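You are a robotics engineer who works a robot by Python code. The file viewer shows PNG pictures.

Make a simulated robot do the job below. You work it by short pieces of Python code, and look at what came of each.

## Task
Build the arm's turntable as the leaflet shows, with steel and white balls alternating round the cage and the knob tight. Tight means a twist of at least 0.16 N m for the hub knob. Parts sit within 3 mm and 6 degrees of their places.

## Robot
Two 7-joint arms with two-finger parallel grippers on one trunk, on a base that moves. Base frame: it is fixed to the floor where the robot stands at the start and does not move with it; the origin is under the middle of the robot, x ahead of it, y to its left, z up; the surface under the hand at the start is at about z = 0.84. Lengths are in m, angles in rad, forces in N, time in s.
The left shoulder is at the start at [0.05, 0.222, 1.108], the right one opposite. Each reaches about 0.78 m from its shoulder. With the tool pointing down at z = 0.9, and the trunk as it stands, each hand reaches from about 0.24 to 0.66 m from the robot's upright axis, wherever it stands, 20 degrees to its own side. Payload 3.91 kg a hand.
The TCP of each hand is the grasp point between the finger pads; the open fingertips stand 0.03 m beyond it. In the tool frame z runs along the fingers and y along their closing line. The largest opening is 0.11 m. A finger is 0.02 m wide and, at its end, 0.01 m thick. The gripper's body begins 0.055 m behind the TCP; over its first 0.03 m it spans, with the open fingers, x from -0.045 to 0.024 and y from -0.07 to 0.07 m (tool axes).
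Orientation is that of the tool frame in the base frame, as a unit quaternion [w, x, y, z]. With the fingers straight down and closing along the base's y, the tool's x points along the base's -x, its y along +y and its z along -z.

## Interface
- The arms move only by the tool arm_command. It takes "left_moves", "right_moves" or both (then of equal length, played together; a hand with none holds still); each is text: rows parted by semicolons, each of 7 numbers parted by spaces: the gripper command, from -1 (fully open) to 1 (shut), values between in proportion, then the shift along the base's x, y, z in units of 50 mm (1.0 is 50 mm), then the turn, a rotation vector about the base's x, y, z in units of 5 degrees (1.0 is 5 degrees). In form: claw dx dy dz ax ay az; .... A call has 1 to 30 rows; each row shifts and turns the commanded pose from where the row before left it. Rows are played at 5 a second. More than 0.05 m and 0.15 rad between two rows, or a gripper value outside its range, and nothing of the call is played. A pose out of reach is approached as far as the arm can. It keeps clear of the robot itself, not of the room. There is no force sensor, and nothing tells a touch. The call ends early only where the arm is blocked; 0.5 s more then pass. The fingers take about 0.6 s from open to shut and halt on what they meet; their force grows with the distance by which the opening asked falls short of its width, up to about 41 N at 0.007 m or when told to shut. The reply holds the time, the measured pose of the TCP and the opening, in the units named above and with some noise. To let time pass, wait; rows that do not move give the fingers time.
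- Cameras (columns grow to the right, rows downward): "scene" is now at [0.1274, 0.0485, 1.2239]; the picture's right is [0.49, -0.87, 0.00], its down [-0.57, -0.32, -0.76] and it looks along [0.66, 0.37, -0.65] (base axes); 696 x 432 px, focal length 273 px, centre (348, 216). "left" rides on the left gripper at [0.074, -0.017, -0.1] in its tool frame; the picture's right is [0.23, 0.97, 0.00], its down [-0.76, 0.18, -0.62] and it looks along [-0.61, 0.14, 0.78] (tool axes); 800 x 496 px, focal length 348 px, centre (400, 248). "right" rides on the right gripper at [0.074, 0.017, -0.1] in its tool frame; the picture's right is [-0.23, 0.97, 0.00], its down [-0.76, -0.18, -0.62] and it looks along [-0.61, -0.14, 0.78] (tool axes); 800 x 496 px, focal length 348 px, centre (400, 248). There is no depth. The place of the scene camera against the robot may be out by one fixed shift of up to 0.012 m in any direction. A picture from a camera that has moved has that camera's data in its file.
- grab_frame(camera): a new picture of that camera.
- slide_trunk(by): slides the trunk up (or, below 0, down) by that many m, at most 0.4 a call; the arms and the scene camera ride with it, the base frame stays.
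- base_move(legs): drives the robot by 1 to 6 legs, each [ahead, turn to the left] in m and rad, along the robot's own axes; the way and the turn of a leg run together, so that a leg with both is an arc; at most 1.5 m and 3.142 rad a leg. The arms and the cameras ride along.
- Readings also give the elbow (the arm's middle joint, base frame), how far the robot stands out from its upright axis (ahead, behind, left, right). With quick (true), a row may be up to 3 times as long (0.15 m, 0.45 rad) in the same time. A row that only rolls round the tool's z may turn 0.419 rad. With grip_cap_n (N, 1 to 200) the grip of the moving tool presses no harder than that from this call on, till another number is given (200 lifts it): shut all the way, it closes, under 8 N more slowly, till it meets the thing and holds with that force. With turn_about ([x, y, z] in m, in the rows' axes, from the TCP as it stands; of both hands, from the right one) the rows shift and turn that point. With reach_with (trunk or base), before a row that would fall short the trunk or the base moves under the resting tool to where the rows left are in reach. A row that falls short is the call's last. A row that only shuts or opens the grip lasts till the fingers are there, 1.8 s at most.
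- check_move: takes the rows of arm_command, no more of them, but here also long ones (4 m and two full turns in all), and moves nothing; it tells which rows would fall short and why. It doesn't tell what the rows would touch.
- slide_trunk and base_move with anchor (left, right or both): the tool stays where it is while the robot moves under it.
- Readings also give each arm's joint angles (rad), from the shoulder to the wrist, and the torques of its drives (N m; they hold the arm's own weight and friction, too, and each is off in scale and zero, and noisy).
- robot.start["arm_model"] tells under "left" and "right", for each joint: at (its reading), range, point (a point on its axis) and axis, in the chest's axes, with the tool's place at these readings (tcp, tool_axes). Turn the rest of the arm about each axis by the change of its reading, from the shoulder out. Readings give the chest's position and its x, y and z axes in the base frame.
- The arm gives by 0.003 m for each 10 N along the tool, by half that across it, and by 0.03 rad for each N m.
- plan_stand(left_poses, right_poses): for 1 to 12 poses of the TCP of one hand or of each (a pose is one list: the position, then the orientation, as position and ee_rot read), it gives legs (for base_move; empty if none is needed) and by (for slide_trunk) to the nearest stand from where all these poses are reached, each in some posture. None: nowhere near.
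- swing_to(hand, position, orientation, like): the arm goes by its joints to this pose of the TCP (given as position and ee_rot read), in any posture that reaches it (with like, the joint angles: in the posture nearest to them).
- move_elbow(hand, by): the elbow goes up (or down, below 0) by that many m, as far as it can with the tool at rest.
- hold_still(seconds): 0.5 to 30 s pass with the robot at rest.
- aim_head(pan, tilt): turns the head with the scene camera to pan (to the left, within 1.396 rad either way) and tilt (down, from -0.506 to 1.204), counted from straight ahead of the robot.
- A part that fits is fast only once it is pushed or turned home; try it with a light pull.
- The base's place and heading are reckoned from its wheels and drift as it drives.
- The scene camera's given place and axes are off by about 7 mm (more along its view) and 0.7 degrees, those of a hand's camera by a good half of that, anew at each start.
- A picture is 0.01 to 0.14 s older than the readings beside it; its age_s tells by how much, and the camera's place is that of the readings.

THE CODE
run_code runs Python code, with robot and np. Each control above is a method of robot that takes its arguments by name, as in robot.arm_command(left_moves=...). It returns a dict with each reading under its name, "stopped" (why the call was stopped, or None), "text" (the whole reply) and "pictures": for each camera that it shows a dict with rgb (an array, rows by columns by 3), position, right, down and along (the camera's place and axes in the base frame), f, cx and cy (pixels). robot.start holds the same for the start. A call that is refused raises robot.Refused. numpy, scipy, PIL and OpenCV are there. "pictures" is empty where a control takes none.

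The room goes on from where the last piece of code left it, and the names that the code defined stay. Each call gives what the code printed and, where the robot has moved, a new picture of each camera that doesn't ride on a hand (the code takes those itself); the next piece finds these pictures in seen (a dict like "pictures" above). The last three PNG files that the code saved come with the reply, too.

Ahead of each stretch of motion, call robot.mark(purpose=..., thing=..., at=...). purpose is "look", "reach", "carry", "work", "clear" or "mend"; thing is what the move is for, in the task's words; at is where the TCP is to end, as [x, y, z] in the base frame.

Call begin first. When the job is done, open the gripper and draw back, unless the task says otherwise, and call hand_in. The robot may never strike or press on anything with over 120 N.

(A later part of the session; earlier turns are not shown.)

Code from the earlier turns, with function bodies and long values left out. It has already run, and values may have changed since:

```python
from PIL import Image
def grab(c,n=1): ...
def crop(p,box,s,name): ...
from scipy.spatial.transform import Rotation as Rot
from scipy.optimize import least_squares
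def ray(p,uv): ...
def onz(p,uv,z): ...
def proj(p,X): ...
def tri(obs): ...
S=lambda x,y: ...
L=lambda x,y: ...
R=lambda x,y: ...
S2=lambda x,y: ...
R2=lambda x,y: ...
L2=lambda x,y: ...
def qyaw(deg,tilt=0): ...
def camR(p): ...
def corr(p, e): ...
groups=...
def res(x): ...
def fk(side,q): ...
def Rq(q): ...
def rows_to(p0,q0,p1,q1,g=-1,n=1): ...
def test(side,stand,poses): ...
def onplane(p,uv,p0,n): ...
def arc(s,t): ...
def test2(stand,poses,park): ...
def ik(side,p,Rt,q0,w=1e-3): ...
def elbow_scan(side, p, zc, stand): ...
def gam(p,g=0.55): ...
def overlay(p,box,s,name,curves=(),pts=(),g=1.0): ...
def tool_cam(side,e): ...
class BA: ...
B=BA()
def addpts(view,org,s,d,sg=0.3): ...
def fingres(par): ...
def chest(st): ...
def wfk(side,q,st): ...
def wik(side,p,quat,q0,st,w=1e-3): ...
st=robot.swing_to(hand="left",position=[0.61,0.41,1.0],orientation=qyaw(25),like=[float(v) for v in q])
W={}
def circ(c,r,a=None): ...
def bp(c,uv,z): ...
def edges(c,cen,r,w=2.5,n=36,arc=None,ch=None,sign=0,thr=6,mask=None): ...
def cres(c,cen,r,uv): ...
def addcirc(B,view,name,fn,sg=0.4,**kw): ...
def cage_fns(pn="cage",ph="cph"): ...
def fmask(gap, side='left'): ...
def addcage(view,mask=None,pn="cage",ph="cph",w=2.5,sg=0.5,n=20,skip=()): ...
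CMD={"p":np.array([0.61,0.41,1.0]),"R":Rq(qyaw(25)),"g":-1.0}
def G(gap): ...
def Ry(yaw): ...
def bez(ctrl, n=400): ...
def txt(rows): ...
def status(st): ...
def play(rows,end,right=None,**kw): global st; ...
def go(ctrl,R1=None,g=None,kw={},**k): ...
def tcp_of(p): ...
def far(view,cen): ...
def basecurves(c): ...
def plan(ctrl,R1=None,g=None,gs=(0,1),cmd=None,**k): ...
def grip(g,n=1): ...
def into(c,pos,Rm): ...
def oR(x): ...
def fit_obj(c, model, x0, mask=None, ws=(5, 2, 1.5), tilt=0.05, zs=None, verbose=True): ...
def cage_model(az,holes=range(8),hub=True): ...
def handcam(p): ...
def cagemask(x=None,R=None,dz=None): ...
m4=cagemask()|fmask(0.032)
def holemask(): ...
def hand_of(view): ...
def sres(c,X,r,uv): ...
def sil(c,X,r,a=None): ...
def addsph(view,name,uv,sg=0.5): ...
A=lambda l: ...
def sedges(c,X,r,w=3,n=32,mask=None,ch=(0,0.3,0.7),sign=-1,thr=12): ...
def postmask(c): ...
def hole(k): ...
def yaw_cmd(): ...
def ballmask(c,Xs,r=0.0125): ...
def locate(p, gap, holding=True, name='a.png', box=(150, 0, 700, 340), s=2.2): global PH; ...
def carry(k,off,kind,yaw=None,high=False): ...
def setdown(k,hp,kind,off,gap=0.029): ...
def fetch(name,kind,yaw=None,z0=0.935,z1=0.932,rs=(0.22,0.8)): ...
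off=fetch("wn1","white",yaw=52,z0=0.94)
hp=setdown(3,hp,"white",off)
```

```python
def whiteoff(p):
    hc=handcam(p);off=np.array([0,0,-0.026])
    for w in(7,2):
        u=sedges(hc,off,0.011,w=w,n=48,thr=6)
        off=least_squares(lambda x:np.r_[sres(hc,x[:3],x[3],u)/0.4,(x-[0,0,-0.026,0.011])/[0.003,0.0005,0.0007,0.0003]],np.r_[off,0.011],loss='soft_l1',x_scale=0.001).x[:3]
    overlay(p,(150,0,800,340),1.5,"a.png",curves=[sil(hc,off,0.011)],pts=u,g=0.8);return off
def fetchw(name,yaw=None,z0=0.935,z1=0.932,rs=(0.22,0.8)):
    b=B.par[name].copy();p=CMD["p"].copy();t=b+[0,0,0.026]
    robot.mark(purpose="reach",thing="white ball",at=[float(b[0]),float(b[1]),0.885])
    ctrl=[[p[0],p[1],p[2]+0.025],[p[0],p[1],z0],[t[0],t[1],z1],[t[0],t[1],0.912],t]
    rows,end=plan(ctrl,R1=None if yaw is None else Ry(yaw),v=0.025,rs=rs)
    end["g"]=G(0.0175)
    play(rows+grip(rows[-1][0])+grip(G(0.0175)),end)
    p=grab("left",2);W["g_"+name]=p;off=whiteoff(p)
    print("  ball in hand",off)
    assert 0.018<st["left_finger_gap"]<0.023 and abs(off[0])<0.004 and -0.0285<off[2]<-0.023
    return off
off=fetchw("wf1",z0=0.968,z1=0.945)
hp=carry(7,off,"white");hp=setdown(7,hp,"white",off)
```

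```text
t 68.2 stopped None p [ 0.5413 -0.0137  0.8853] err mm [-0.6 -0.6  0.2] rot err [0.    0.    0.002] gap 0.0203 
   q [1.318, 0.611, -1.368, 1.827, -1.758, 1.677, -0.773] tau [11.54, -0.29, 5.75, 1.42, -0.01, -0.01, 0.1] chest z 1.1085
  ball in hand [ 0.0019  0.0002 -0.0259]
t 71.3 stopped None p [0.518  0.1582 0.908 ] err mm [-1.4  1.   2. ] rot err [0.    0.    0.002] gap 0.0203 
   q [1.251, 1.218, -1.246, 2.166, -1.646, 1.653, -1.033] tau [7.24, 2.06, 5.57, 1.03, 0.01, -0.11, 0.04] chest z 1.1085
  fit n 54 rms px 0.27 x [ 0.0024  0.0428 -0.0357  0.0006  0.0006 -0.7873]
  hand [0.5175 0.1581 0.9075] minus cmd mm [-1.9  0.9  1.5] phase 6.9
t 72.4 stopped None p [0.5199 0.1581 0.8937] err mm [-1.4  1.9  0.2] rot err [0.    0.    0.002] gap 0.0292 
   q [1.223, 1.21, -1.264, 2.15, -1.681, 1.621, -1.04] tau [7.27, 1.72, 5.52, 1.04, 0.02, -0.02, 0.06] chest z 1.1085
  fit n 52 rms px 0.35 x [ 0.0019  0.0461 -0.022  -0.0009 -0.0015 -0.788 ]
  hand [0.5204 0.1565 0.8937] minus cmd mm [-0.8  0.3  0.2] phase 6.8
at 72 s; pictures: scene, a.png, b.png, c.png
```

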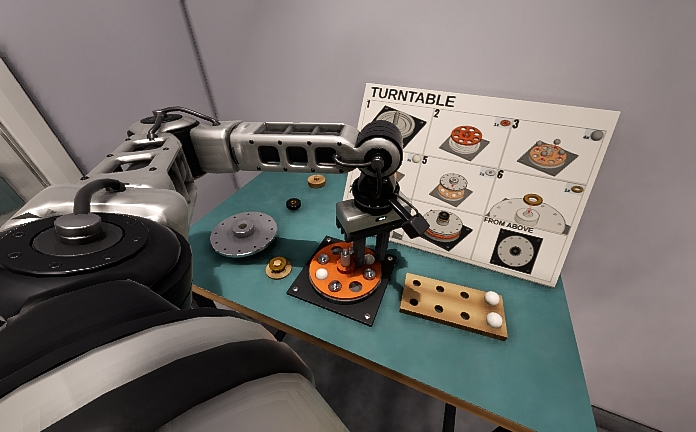

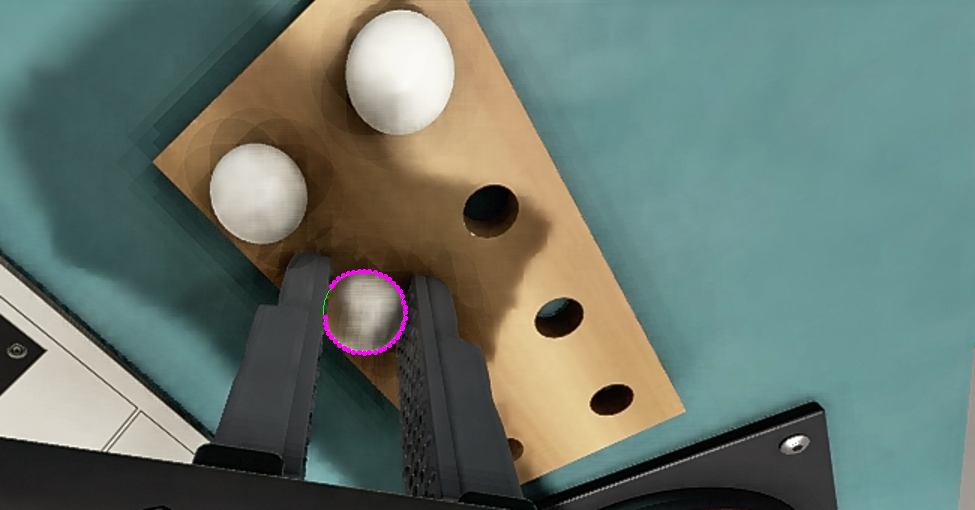

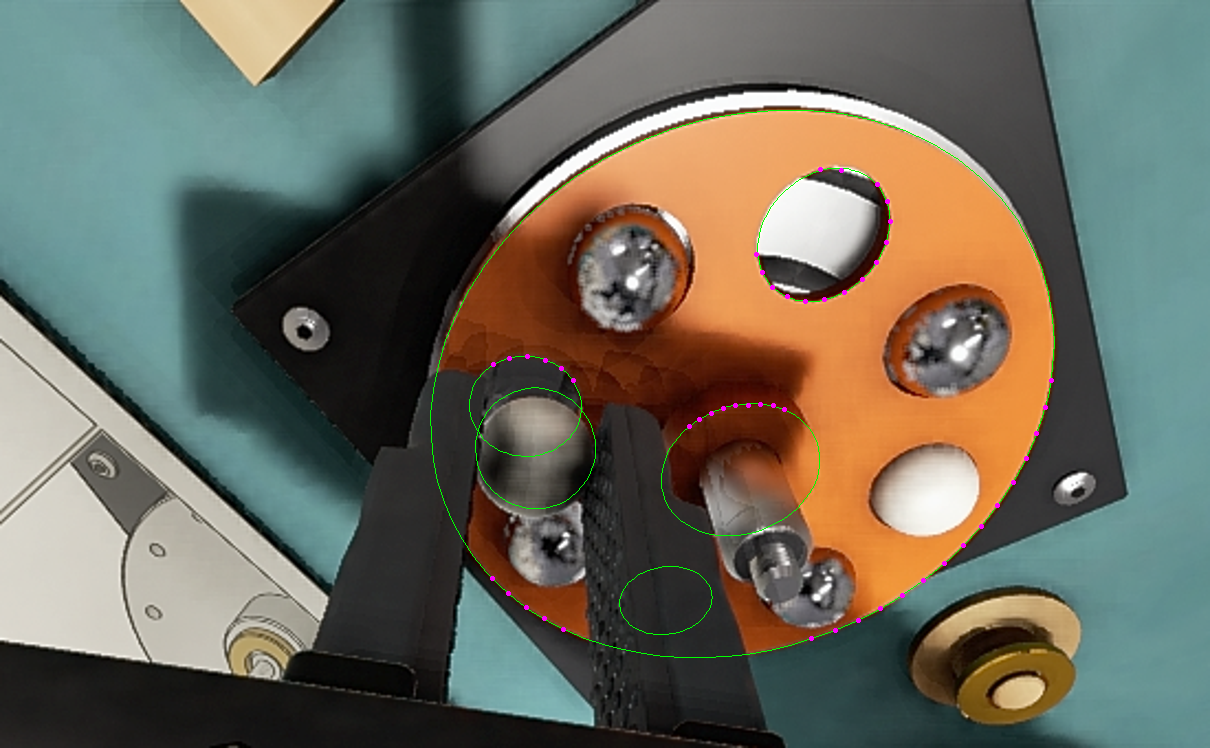

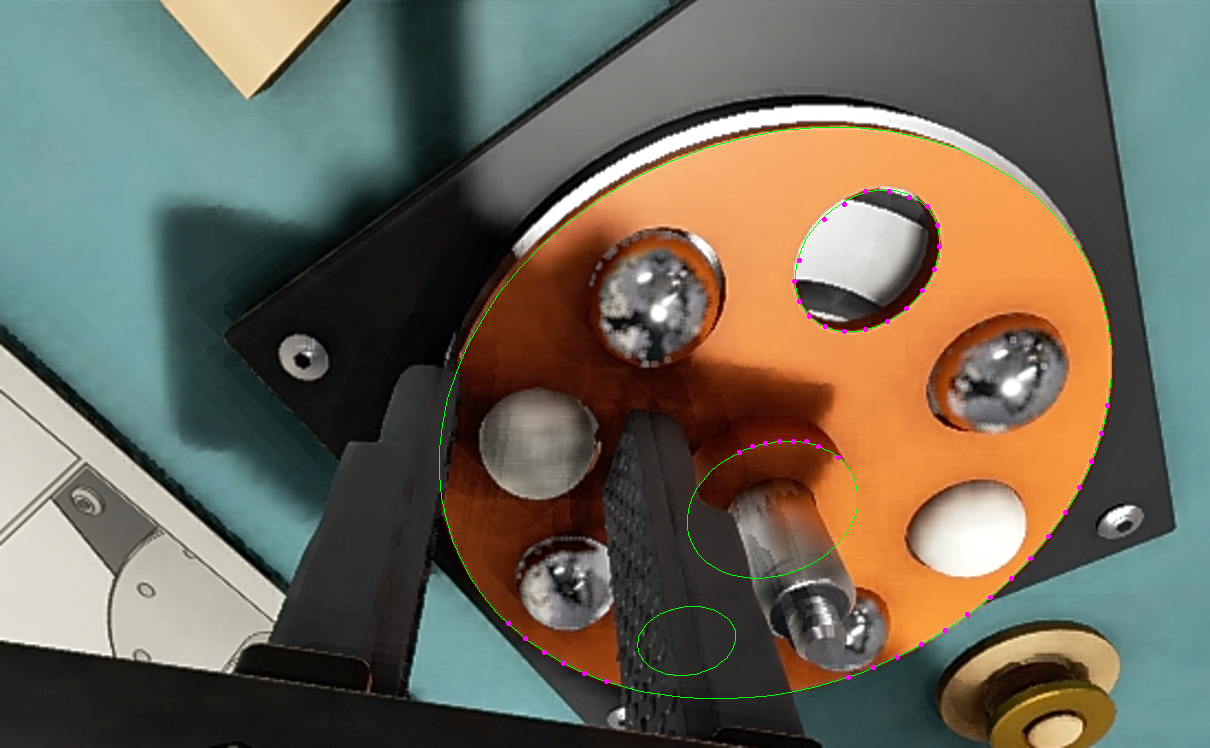

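```python
off=fetchw("wn2",yaw=-33,z0=0.945,rs=(0.24,0.85))
hp=carry(5,off,"white");hp=setdown(5,hp,"white",off)
```

```text
t 78.4 stopped None p [ 0.5091 -0.0601  0.8853] err mm [-1.5  0.1  0.2] rot err [ 0.002 -0.001  0.   ] gap 0.0206 
   q [1.353, 0.469, -1.419, 1.826, -1.751, 1.669, -2.112] tau [11.08, -0.44, 6.18, 1.34, -0.01, -0.05, 0.09] chest z 1.1074
  ball in hand [ 0.0013  0.0001 -0.0259]
t 81.8 stopped None p [0.4559 0.1532 0.9059] err mm [-0.5  1.4 -0.1] rot err [ 0.002 -0.001  0.   ] gap 0.0206 
   q [1.251, 1.288, -1.274, 2.398, -1.639, 1.63, -2.347] tau [6.15, 2.04, 4.65, 0.94, 0.02, -0.07, 0.03] chest z 1.1074
  fit n 59 rms px 0.19 x [ 0.0045  0.0436 -0.0332  0.0004 -0.0013  0.6982]
  hand [0.4577 0.1522 0.9049] minus cmd mm [ 1.3  0.5 -1.1] phase 7.0
t 82.9 stopped None p [0.4571 0.1504 0.8968] err mm [ 1.9 -0.8  0.8] rot err [ 0.003 -0.003  0.   ] gap 0.0297 
   q [1.3, 1.283, -1.356, 2.402, -1.658, 1.597, -2.335] tau [6.32, 0.49, 4.57, 0.78, 0.04, 0.06, 0.07] chest z 1.1044
  fit n 52 rms px 0.11 x [ 0.0039  0.0461 -0.0252 -0.001   0.0015  0.6978]
  hand [0.4569 0.1498 0.8969] minus cmd mm [ 1.6 -1.4  0.9] phase 7.0
at 83 s; pictures: scene, a.png, b.png, c.png
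```

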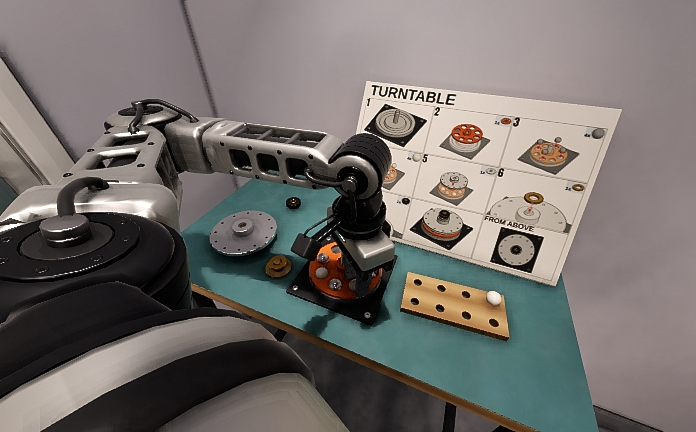

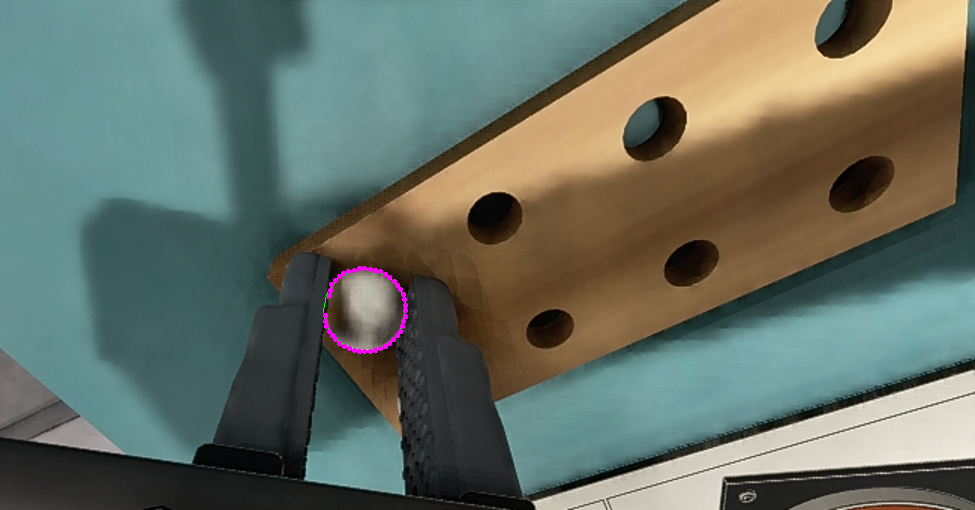

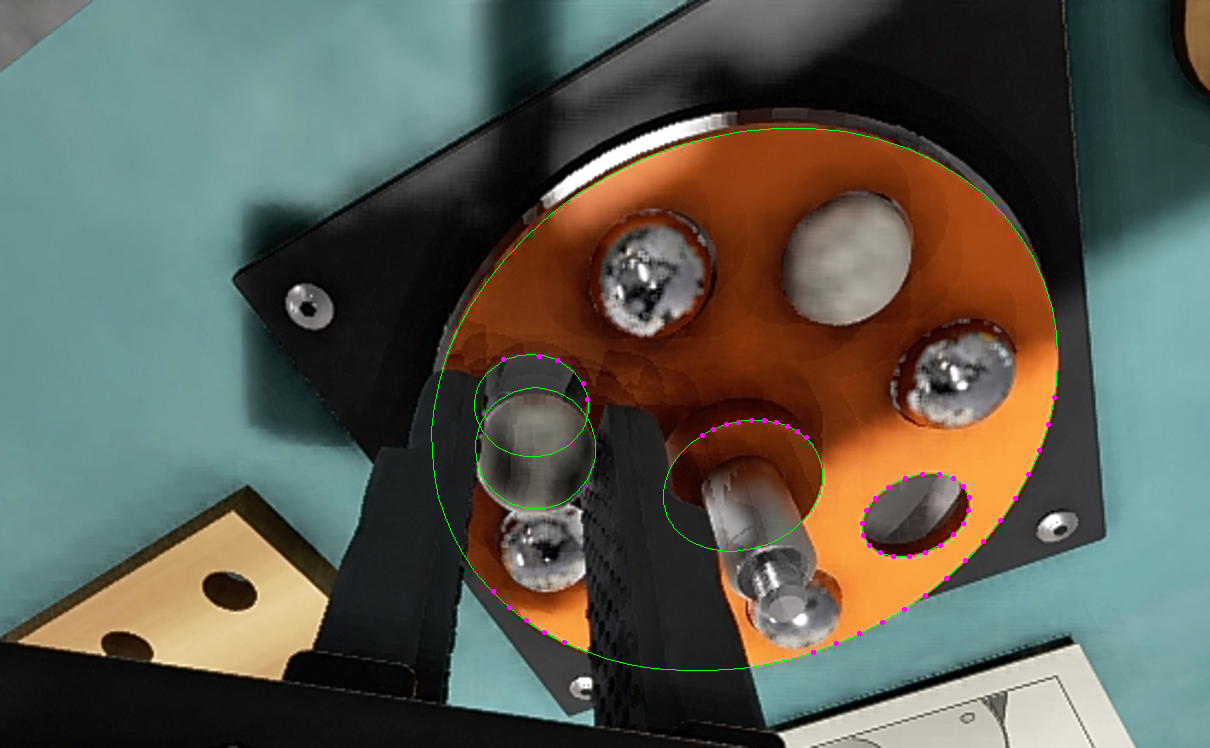

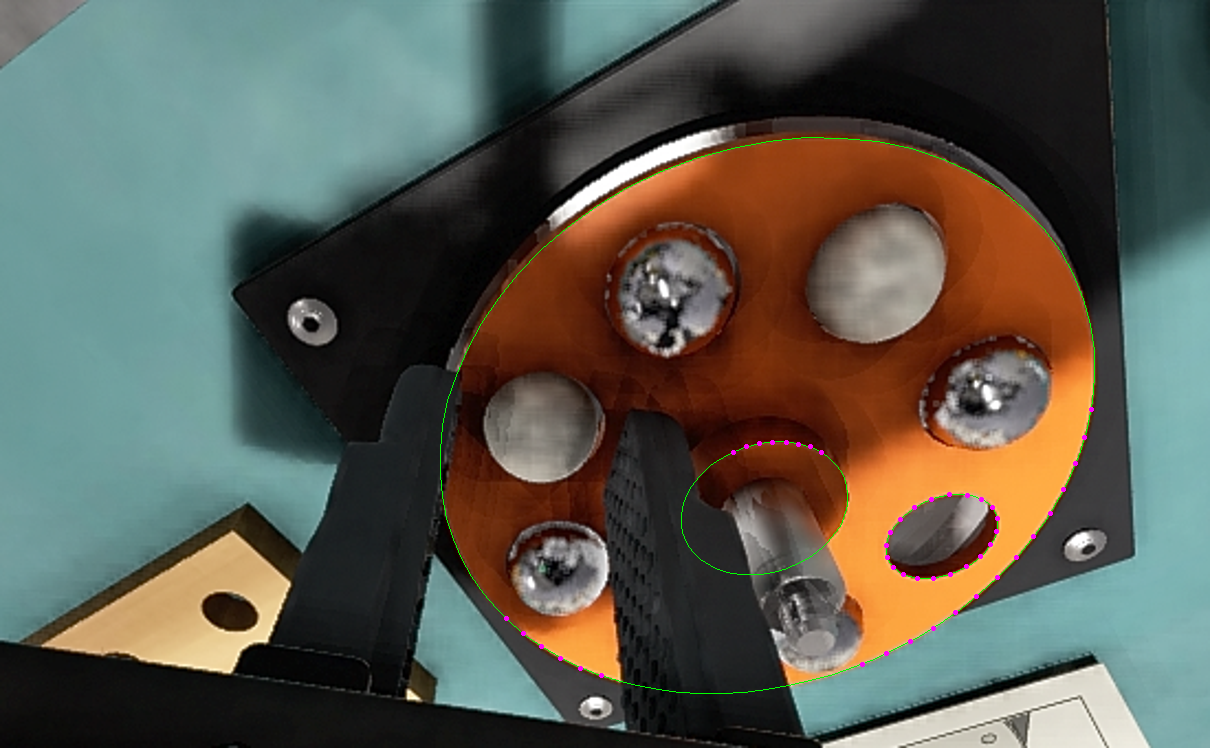

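```python
SPIN=[1.0]
def fit_obj(c,model,x0,mask=None,ws=(5,2,1.5),tilt=0.05,zs=None,verbose=True):
    x=np.array(x0,float);x00=x.copy()
    for w in ws:
        q=into(c,x[:3],oR(x));az=np.degrees(np.arctan2(-q["position"][1],-q["position"][0]))
        M=model(az);U=[edges(q,np.array(cen,float),r,w=min(w,kw.get("wmax",99)),mask=mask,**{k:v for k,v in kw.items() if k!="wmax"}) for cen,r,kw in M]
        def f(x):
            q=into(c,x[:3],oR(x))
            return np.concatenate([cres(q,np.array(cen,float),r,u)/0.4 for (cen,r,_),u in zip(M,U) if len(u)]+[x[3:5]/tilt,[(x[5]-x00[5])/SPIN[0]],[(x[2]-x00[2])/(zs or 1)]])
        s=least_squares(f,x,loss='soft_l1',x_scale=[.001]*3+[.01]*3);x=s.x
    if verbose: print("  fit n",len(s.fun),"rms px",round(float(np.sqrt(np.mean(s.fun**2))*0.4),2),"x",x)
    q=into(c,x[:3],oR(x))
    return x,[proj(q,circ(np.array(cen,float),r)) for cen,r,_ in M],np.vstack(U)
SPIN[0]=0.005
off=fetchw("wf2",z0=0.945)
hp=carry(1,off,"white",high=True)
```

```text
t 86.8 stopped None p [ 0.5488 -0.0528  0.8855] err mm [-1.  -0.7  0.4] rot err [ 0.001 -0.002  0.   ] gap 0.0203 
   q [1.37, 0.487, -1.41, 1.707, -1.742, 1.66, -2.244] tau [12.01, -0.92, 5.76, 1.11, 0.05, -0.01, 0.05] chest z 1.1044
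  ball in hand [ 0.0016  0.0001 -0.0259]
t 91.4 stopped None p [0.5126 0.2219 0.9061] err mm [ 1.  -0.7  0.1] rot err [ 0.001 -0.002  0.   ] gap 0.0205 
   q [1.286, 1.45, -1.325, 2.189, -1.623, 1.56, -2.71] tau [5.46, 1.14, 5.3, 0.21, -0.06, -0.03, 0.09] chest z 1.1114
  fit n 46 rms px 0.18 x [-0.0039 -0.0439 -0.0339 -0.0021  0.0004  0.6999]
  hand [0.5124 0.2211 0.9056] minus cmd mm [ 0.8 -1.6 -0.4] phase 7.1
at 91 s; pictures: scene, a.png, b.png
```

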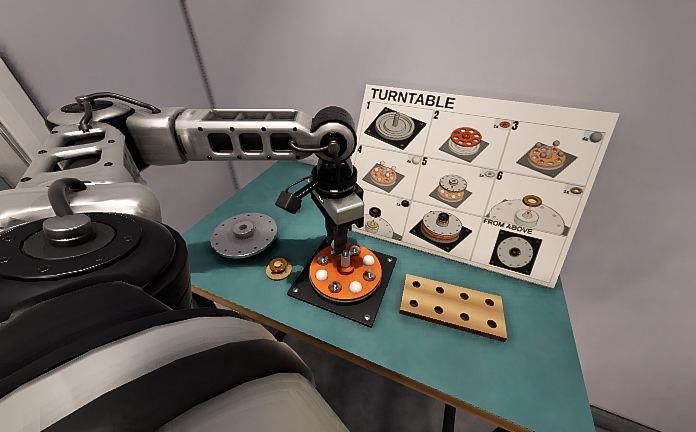

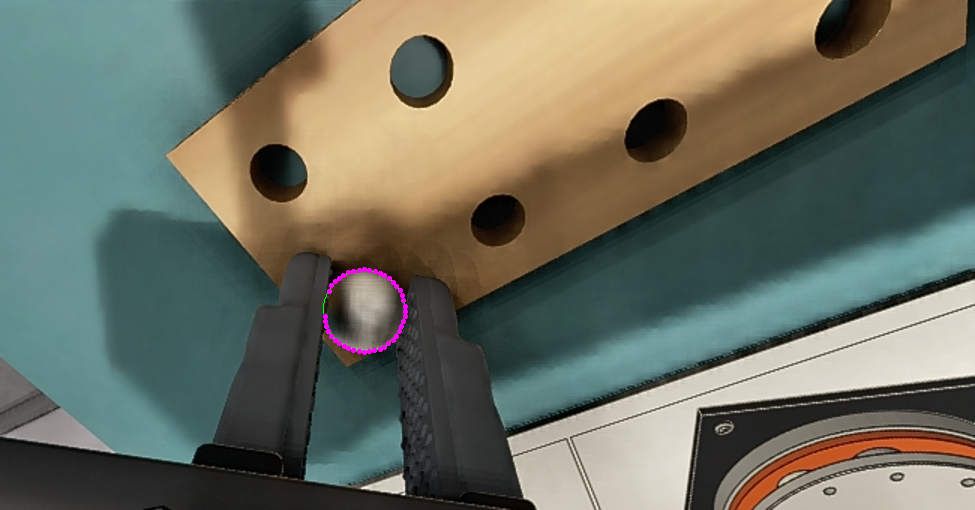

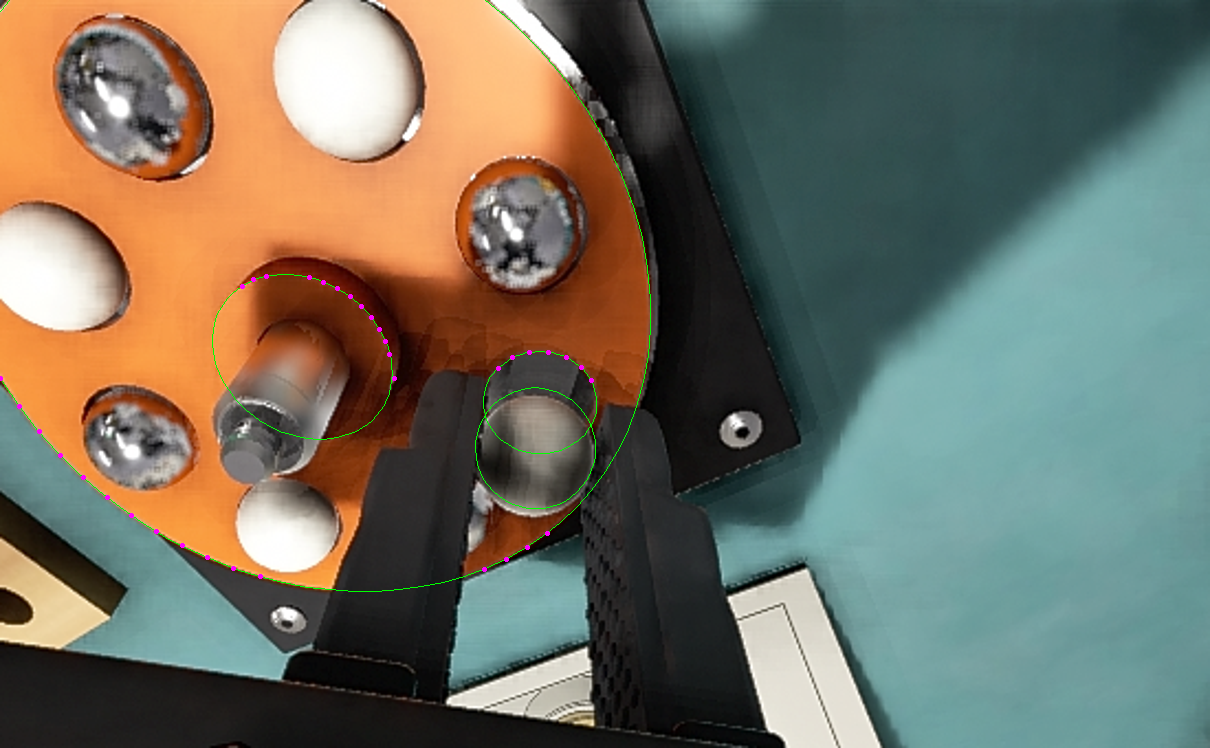

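```python
hp=setdown(1,hp,"white",off)
def seated(p,hp,yw,ks):
    Rz=Rot.from_euler('z',yw).as_matrix();cw=into(handcam(p),-Rz.T@hp,Rz.T);cv=[]
    for k in ks:
        X0=hole(k)+[0,0,-0.002];X=X0.copy()
        for w in(4,2):
            u=sedges(cw,X,0.011,w=w,n=48,thr=8,ch=(0,0,1),mask=fmask(0.031)|postmask(cw))
            if len(u)<6: break
            X=least_squares(lambda x:np.r_[sres(cw,x,0.011,u)/0.4,(x-X0)/[0.0004,0.0004,0.01]],X,loss='soft_l1',x_scale=0.001).x
        print("white",k,X,len(u))
seated(W["d1"],hp,yaw_cmd(),[3,5,7,1])
```

```text
t 92.5 stopped None p [0.5106 0.2241 0.8952] err mm [-0.1 -0.1 -0.1] rot err [0. 0. 0.] gap 0.0295 
   q [1.262, 1.456, -1.34, 2.189, -1.646, 1.529, -2.714] tau [5.24, 2.45, 5.34, 0.86, 0.02, 0.0, 0.06] chest z 1.1114
  fit n 37 rms px 0.43 x [-0.0021 -0.0447 -0.0234 -0.0009 -0.0019  0.6999]
  hand [0.5114 0.2227 0.8951] minus cmd mm [ 0.7 -1.5 -0.2] phase 7.1
white 3 [0.4498 0.2133 0.8614] 38
white 5 [0.4573 0.1496 0.8612] 47
white 7 [0.5207 0.1588 0.8604] 3
white 1 [0.5123 0.2221 0.8635] 39
at 93 s; pictures: scene, c.png
```

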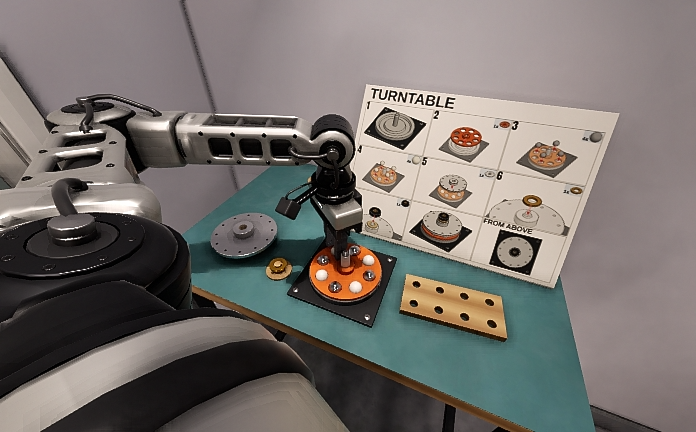

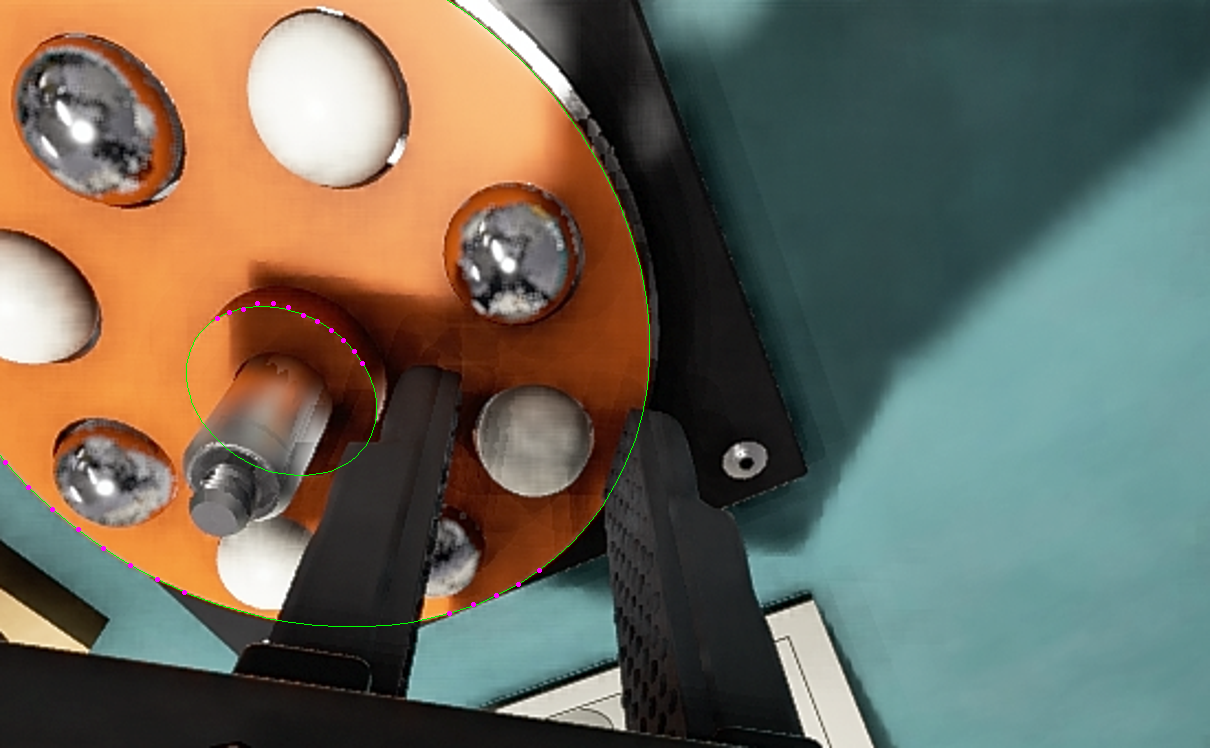

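```python
pl=B.par["plat"].copy();p=CMD["p"].copy()
robot.mark(purpose="reach",thing="platter",at=[float(pl[0]),float(pl[1]),0.893])
go([[p[0],p[1],p[2]+0.025],[p[0],p[1],0.948],[pl[0],pl[1],0.95],[pl[0],pl[1],0.92]],R1=Ry(25),g=G(0.052),v=0.025,gs=(0.35,0.7),rs=(0.25,0.9))
W["p1"]=grab("left",2);Image.fromarray(W["p1"]["rgb"]).save("a.png")
sc=grab("scene",4);crop(sc,(285,225,405,330),9,"b.png")
```

```text
t 96.1 stopped None p [0.4646 0.4138 0.9195] err mm [ 1.1 -1.1 -0.5] rot err [ 0.001  0.004 -0.003] gap 0.0525 
   q [1.36, 2.0, -1.429, 2.035, -1.515, 1.492, -2.395] tau [0.32, 1.76, 5.99, -0.23, -0.03, -0.05, 0.0] chest z 1.1085
at 96 s; pictures: scene, a.png, b.png
```

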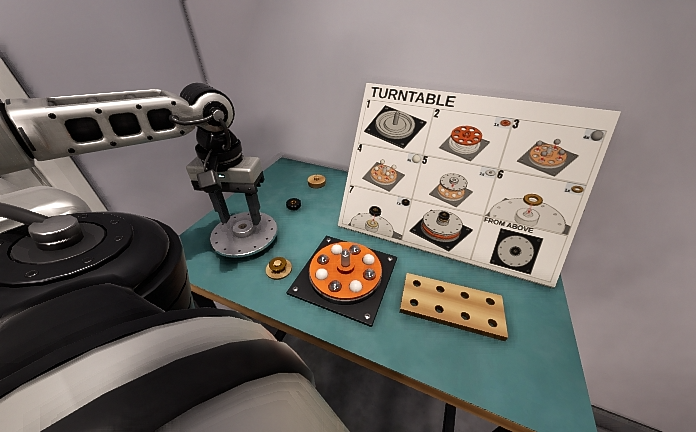

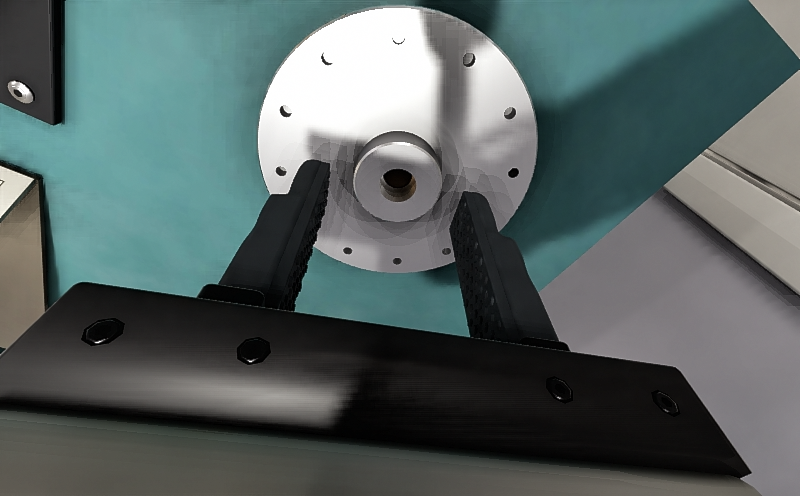

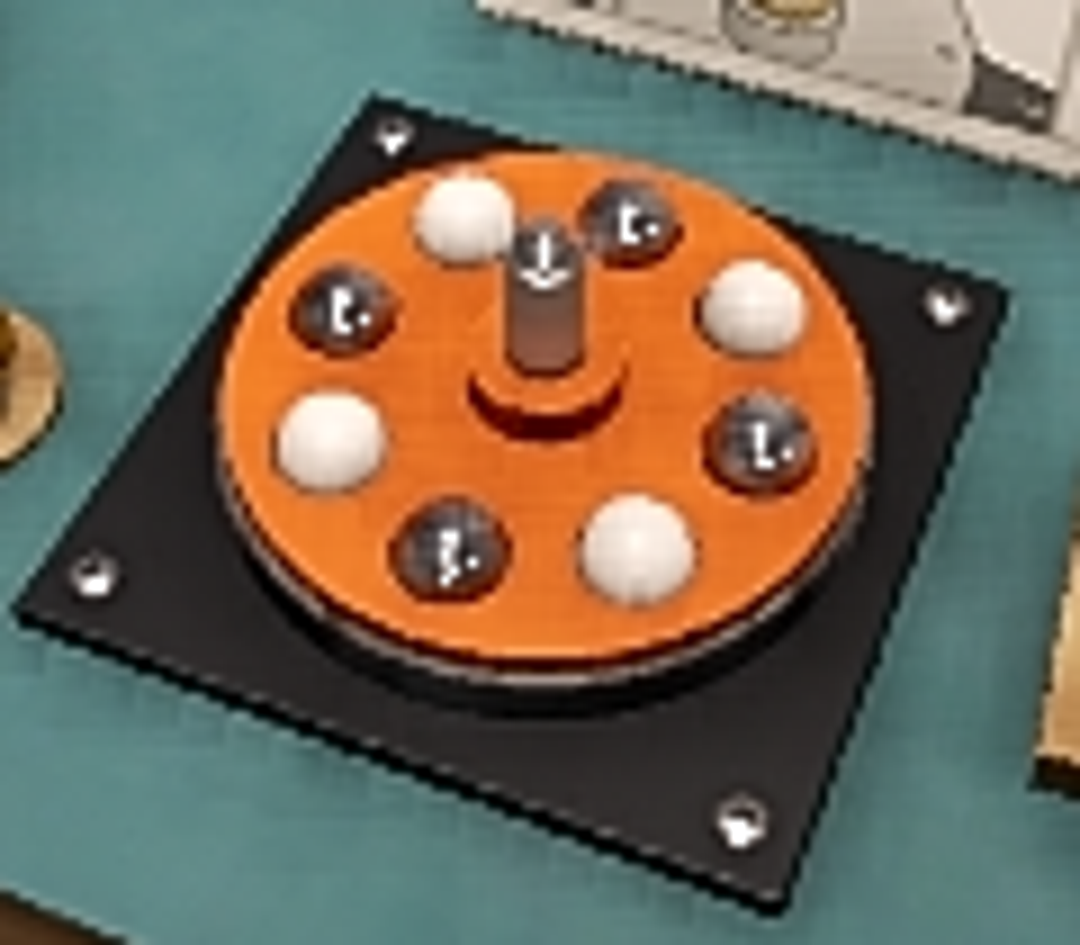

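```python
B.view("p1","left",W["p1"],ps=0.001)
B.add("pg",[0.0195,0.0082,0.014,0.065,0.0556,0.0021]);B.add("pph",[np.radians(6.9)])
def plat_fns(pn="plat",ph="pph"):
    f={"hub":lambda p:(p[pn]-[0,0,0.0005],p["pg"][0]),"bore":lambda p:(p[pn],p["pg"][1]),"rim":lambda p:(p[pn]-[0,0,p["pg"][2]+0.0005],p["pg"][3])}
    for k in range(12):
        f["h%d"%k]=(lambda k:lambda p:(p[pn]+[p["pg"][4]*np.cos(p[ph][0]+k*np.pi/6),p["pg"][4]*np.sin(p[ph][0]+k*np.pi/6),-p["pg"][2]],p["pg"][5]))(k)
    return f
gr=[.33,.33,.33]
def addplat(view,mask,w,hub=True):
    az=far(view,B.par["plat"]);U=[]
    for k,fn in plat_fns().items():
        if k=="rim": U.append(addcirc(B,view,"p"+k,fn,0.5,w=w,arc=(az-85,az+85),n=30,ch=[1,0,0],sign=-1,mask=mask))
        elif k=="hub":
            if hub: U.append(addcirc(B,view,"p"+k,fn,0.7,w=min(w,2),arc=(az-70,az+70),n=14,ch=gr,thr=3,mask=mask))
        elif k=="bore": U.append(addcirc(B,view,"p"+k,fn,0.5,w=w,n=20,ch=[0,0,1],sign=1,mask=mask))
        else: U.append(addcirc(B,view,"p"+k,fn,0.6,w=min(w,3),n=8,ch=gr,sign=1,thr=20,mask=mask))
    return np.vstack(U)
B.pt("p1","plat",(398.5,185),1.5);B.pt("p1","s_fl",(21,91),1.0);B.solve()
B.obs=[o for o in B.obs if not(o[0]=="p1" and o[1]=="plat")]
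for w in(3,1.5):
    U=addplat("p1",fmask(0.054),w);addplat("a4",m4,w);addplat("Vleft",None,1.5,hub=False)
    B.solve(show=["plat","pg","pph","v_p1"])
B.bad()
c=B.cam("p1");overlay(W["p1"],(240,0,560,290),4,"a.png",curves=[proj(c,circ(*f(B.par))) for f in plat_fns().values()],pts=U)
hp,Rh=hand_of("p1");print("TCP",hp,"cmd",CMD["p"],"hub in hand",Rh.T@(B.par["plat"]-hp))
```

```text
chi2 600.3 n 1690 p 208
chi2 674.2 n 2013 p 208
  plat [0.4637 0.4155 0.8749] +- [0.6666 0.5516 1.0712]
  v_p1 [ 0.0008 -0.0007  0.     -0.0013  0.0001 -0.0003] +- [0.4466 0.5042 0.4465 1.5126 1.4694 1.2578]
  pg [0.0195 0.0082 0.0139 0.0653 0.0557 0.0025] +- [0.0995 0.0431 0.121  0.185  0.156  0.0279]
  pph [0.1223] +- [1.767]
chi2 663.8 n 2015 p 208
  plat [0.4636 0.4155 0.875 ] +- [0.6663 0.5514 1.0705]
  v_p1 [ 0.0008 -0.0008  0.0001 -0.0012  0.     -0.0005] +- [0.4463 0.5041 0.4457 1.5088 1.4652 1.2463]
  pg [0.0195 0.0082 0.0139 0.0653 0.0557 0.0024] +- [0.0998 0.0427 0.1219 0.1847 0.1553 0.0277]
  pph [0.1221] +- [1.7563]
TCP [0.4639 0.4134 0.9188] cmd [0.4635 0.4149 0.92  ] hub in hand [ 0.0009  0.0019 -0.0438]
at 96 s; pictures: a.png
```

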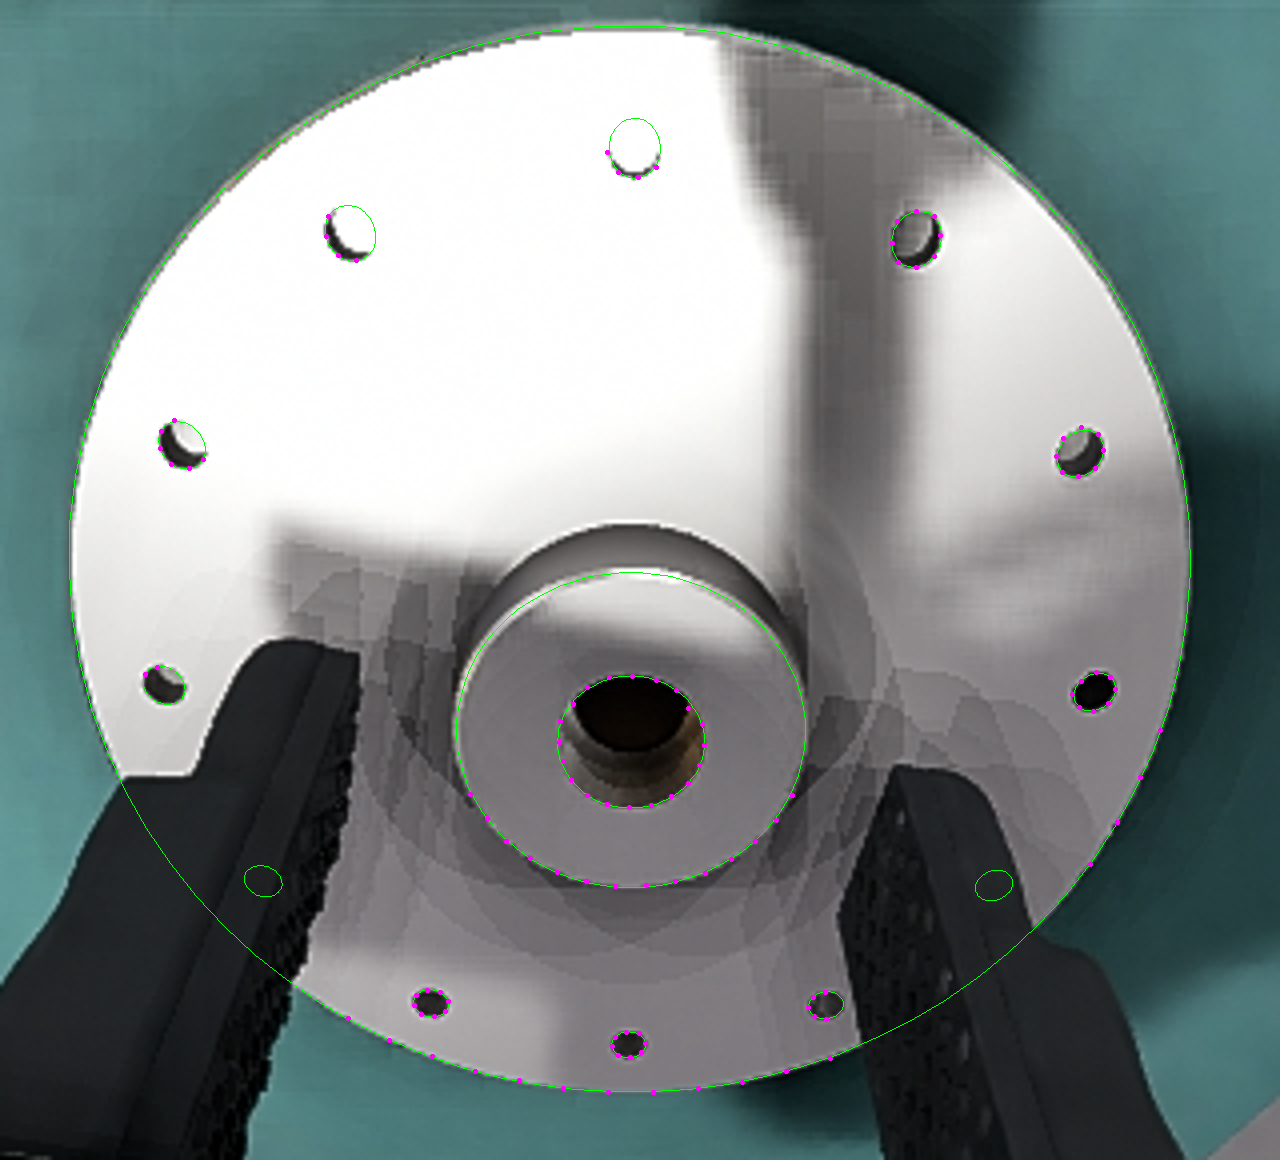

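```python
pl=B.par["plat"].copy();p=CMD["p"]+(pl+[0,0,0.0187]-hp)
rows,end=plan([[p[0],p[1],p[2]+0.015],p],v=0.012);end["g"]=1.0
play(rows+grip(rows[-1][0])+grip(1.0),end)
W["p2"]=grab("left",2)
def plat_model(az):
    g=B.par["pg"];M=[([0,0,-g[2]-0.0005],g[3],dict(arc=(az-85,az+85),n=30,ch=[1,0,0],sign=-1)),([0,0,0],g[1],dict(n=24,ch=[0,0,1],sign=1))]
    for k in range(12): M.append(([g[4]*np.cos(k*np.pi/6),g[4]*np.sin(k*np.pi/6),-g[2]],g[5],dict(n=10,ch=gr,sign=1,thr=15,wmax=3)))
    return M
SPIN[0]=0.05
heldp,cv,U=fit_obj(handcam(W["p2"]),plat_model,[0,0,-0.0187,0,0,np.radians(7-25)],fmask(0.04),ws=(5,3,1.5))
overlay(W["p2"],(200,0,600,320),3,"a.png",curves=cv,pts=U)
Rz=Rot.from_euler('z',11.6,degrees=True).as_matrix();cw=into(handcam(W["b3"]),-Rz.T@np.array([0.4803,0.2298,0.909]),Rz.T)
overlay(W["b3"],(550,140,800,370),5,"b.png",curves=[proj(cw,circ(pl-[0,0,0.0139+d],0.0655)) for d in(0,0.005,0.01,0.015)],g=0.7)
```

```text
t 97.6 stopped None p [0.4648 0.416  0.8952] err mm [ 1.5 -1.   0.3] rot err [0.001 0.004 0.001] gap 0.0392 
   q [1.328, 1.995, -1.496, 2.028, -1.548, 1.4, -2.4] tau [0.45, 1.84, 5.88, -0.33, -0.01, -0.08, 0.01] chest z 1.1085
  fit n 120 rms px 0.2 x [-0.0007 -0.0001 -0.0195 -0.0031 -0.001  -0.3112]
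at 98 s; pictures: scene, a.png, b.png
```

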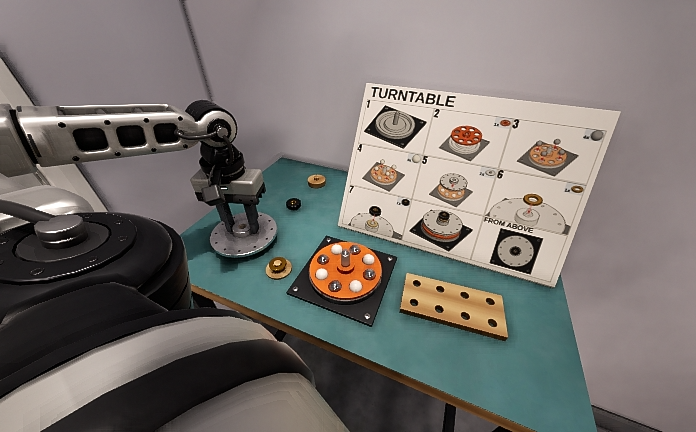

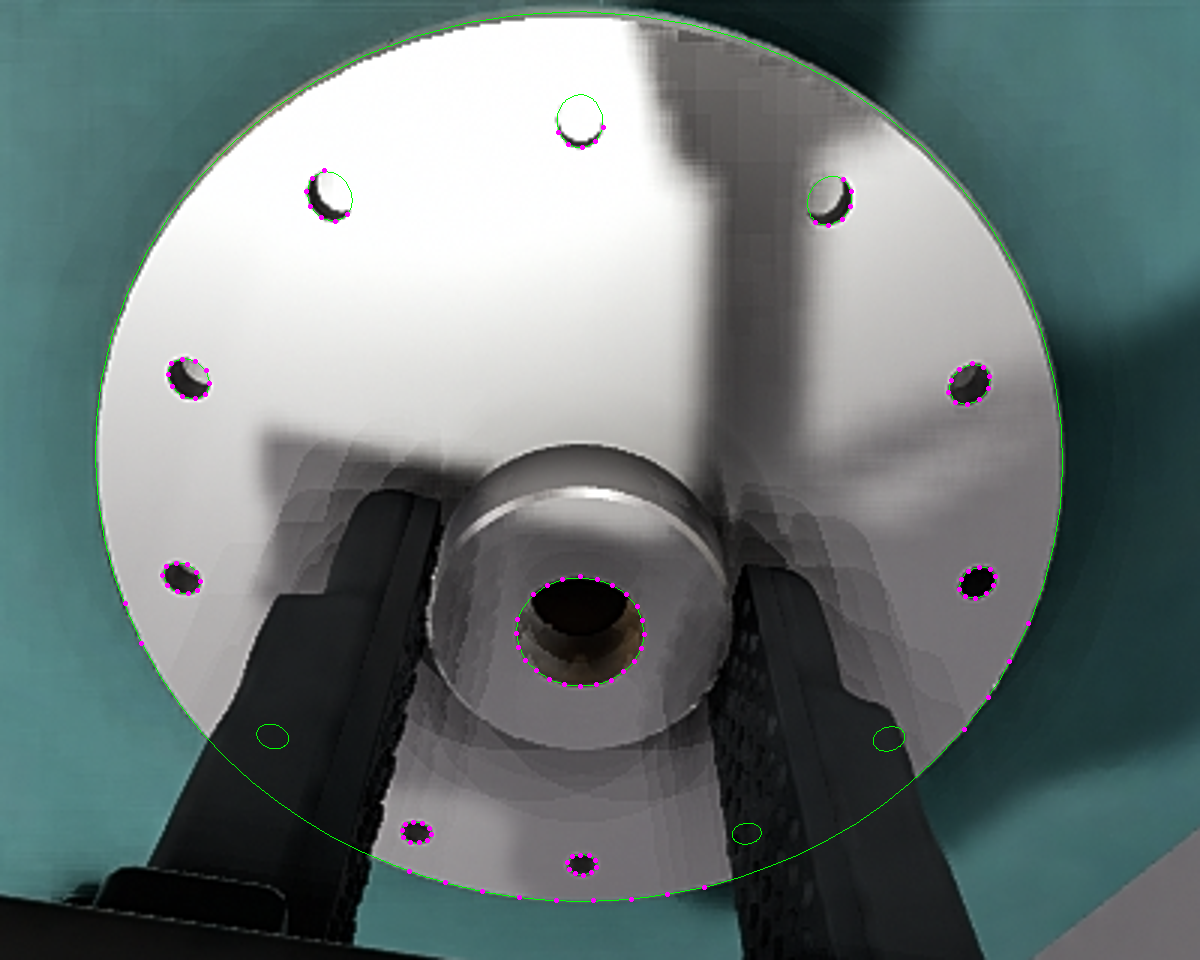

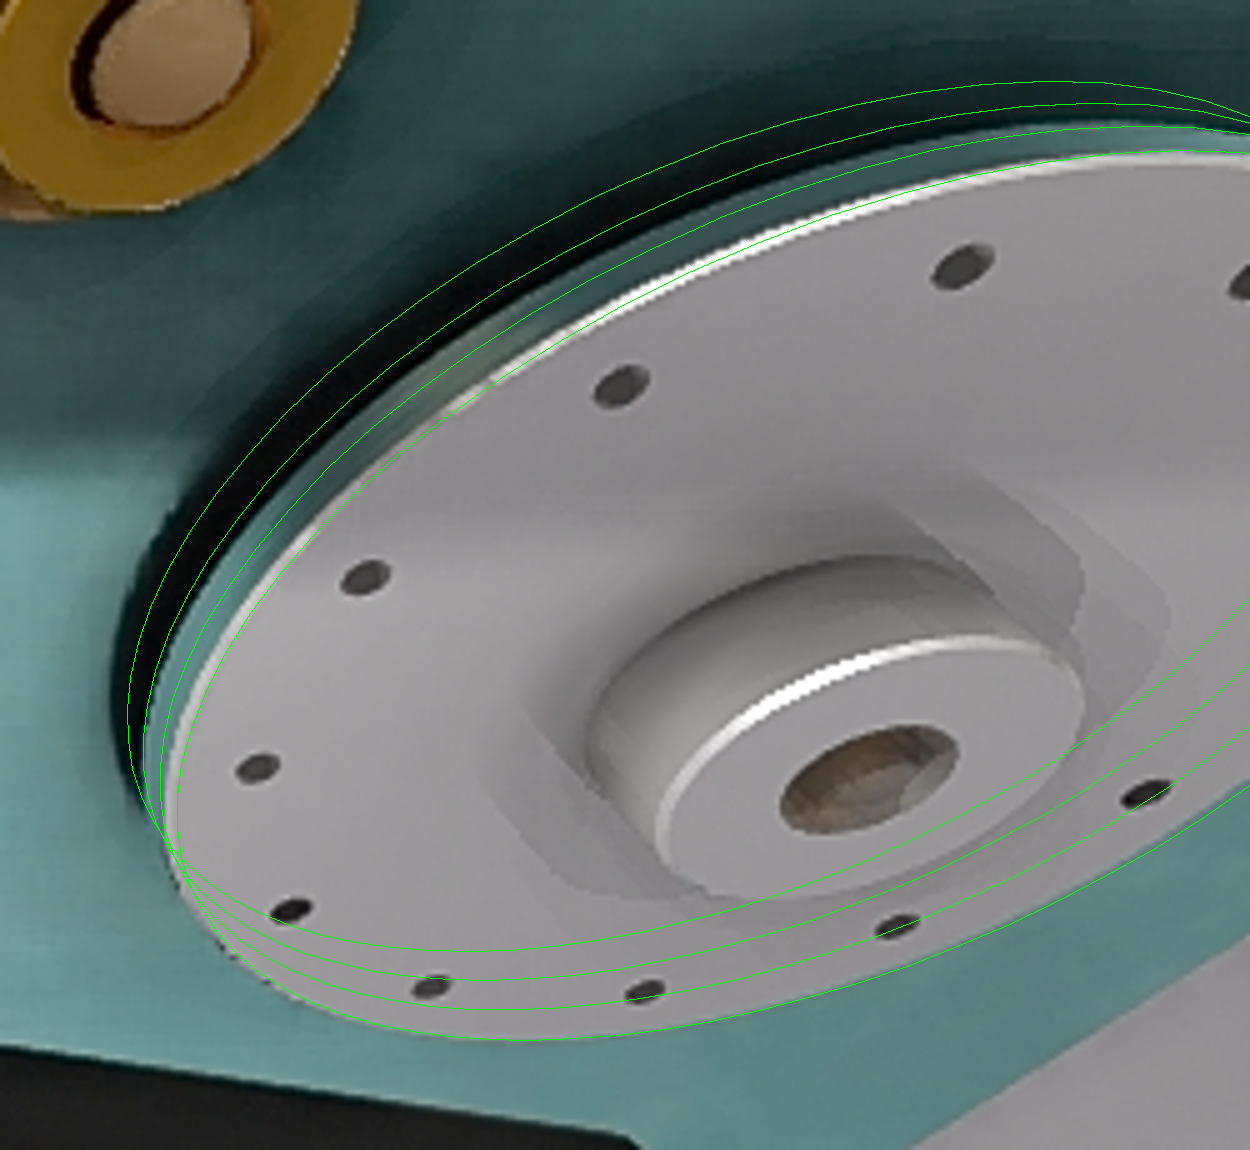

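```python
B.view("sc2","scene",sc,ps=0.002);cs=B.cam("sc2")
for k in(1,3,5,7):
    X=hole(k)+[0,0,-0.001]
    for w in(2.5,1.5):
        u=sedges(cs,X,0.011,w=w,n=40,thr=15,ch=(0,0,1));u=u[u[:,1]<proj(cs,X)[1]+1]
        X0=X.copy();X=least_squares(lambda x:np.r_[sres(cs,x,0.011,u)/0.3,(x-X0)[:2]@np.array([0.85,0.53])/0.0001],X,loss='soft_l1',x_scale=0.001).x
    print(k,X-hole(k),len(u))
```

```text
1 [-0.     0.    -0.001] 23
3 [-0.      0.0001 -0.0021] 22
5 [ 0.0002 -0.0004 -0.0026] 22
7 [ 0.0006 -0.001  -0.0015] 23
at 98 s; pictures: none, as the robot has not moved
```

```python
post=B.par["ring"].copy();p=CMD["p"].copy();yw=9.8
tg=post[:2]-Rot.from_euler('z',yw,degrees=True).apply([heldp[0],heldp[1],0])[:2]
robot.mark(purpose="carry",thing="platter",at=[float(tg[0]),float(tg[1]),0.913])
go([[p[0],p[1],0.93],[p[0],p[1],0.972],[tg[0],tg[1]+0.02,0.978],[tg[0],tg[1],0.966],[tg[0],tg[1],0.944]],R1=Ry(yw),v=0.02,rs=(0.25,0.8))
W["p3"]=grab("left",3)
heldp,cv,U=fit_obj(handcam(W["p3"]),plat_model,heldp,fmask(0.04),ws=(3,1.5))
B.view("p3","left",W["p3"],ps=0.001);c=B.cam("p3")
overlay(W["p3"],(0,0,800,340),1.8,"a.png",curves=basecurves(c)[:1]+[proj(c,circ(B.par["wash"],r)) for r in B.par["wr"]],pts=[proj(c,B.par[k]) for k in groups[0]+groups[2]+["tip","leaf_bl"]],g=0.8)
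overlay(W["p3"],(360,175,430,245),12,"b.png",g=0.6)
```

```text
t 102.2 stopped None p [0.4853 0.1866 0.9457] err mm [-0.4 -0.1  1.7] rot err [ 0.004 -0.002 -0.003] gap 0.0397 
   q [1.269, 1.37, -1.143, 2.302, -1.531, 1.71, -1.78] tau [6.28, 1.9, 5.64, 0.31, -0.05, -0.08, 0.11] chest z 1.1104
  fit n 116 rms px 0.24 x [-0.0007 -0.0001 -0.0195 -0.0023 -0.0003 -0.3102]
at 102 s; pictures: scene, a.png, b.png
```

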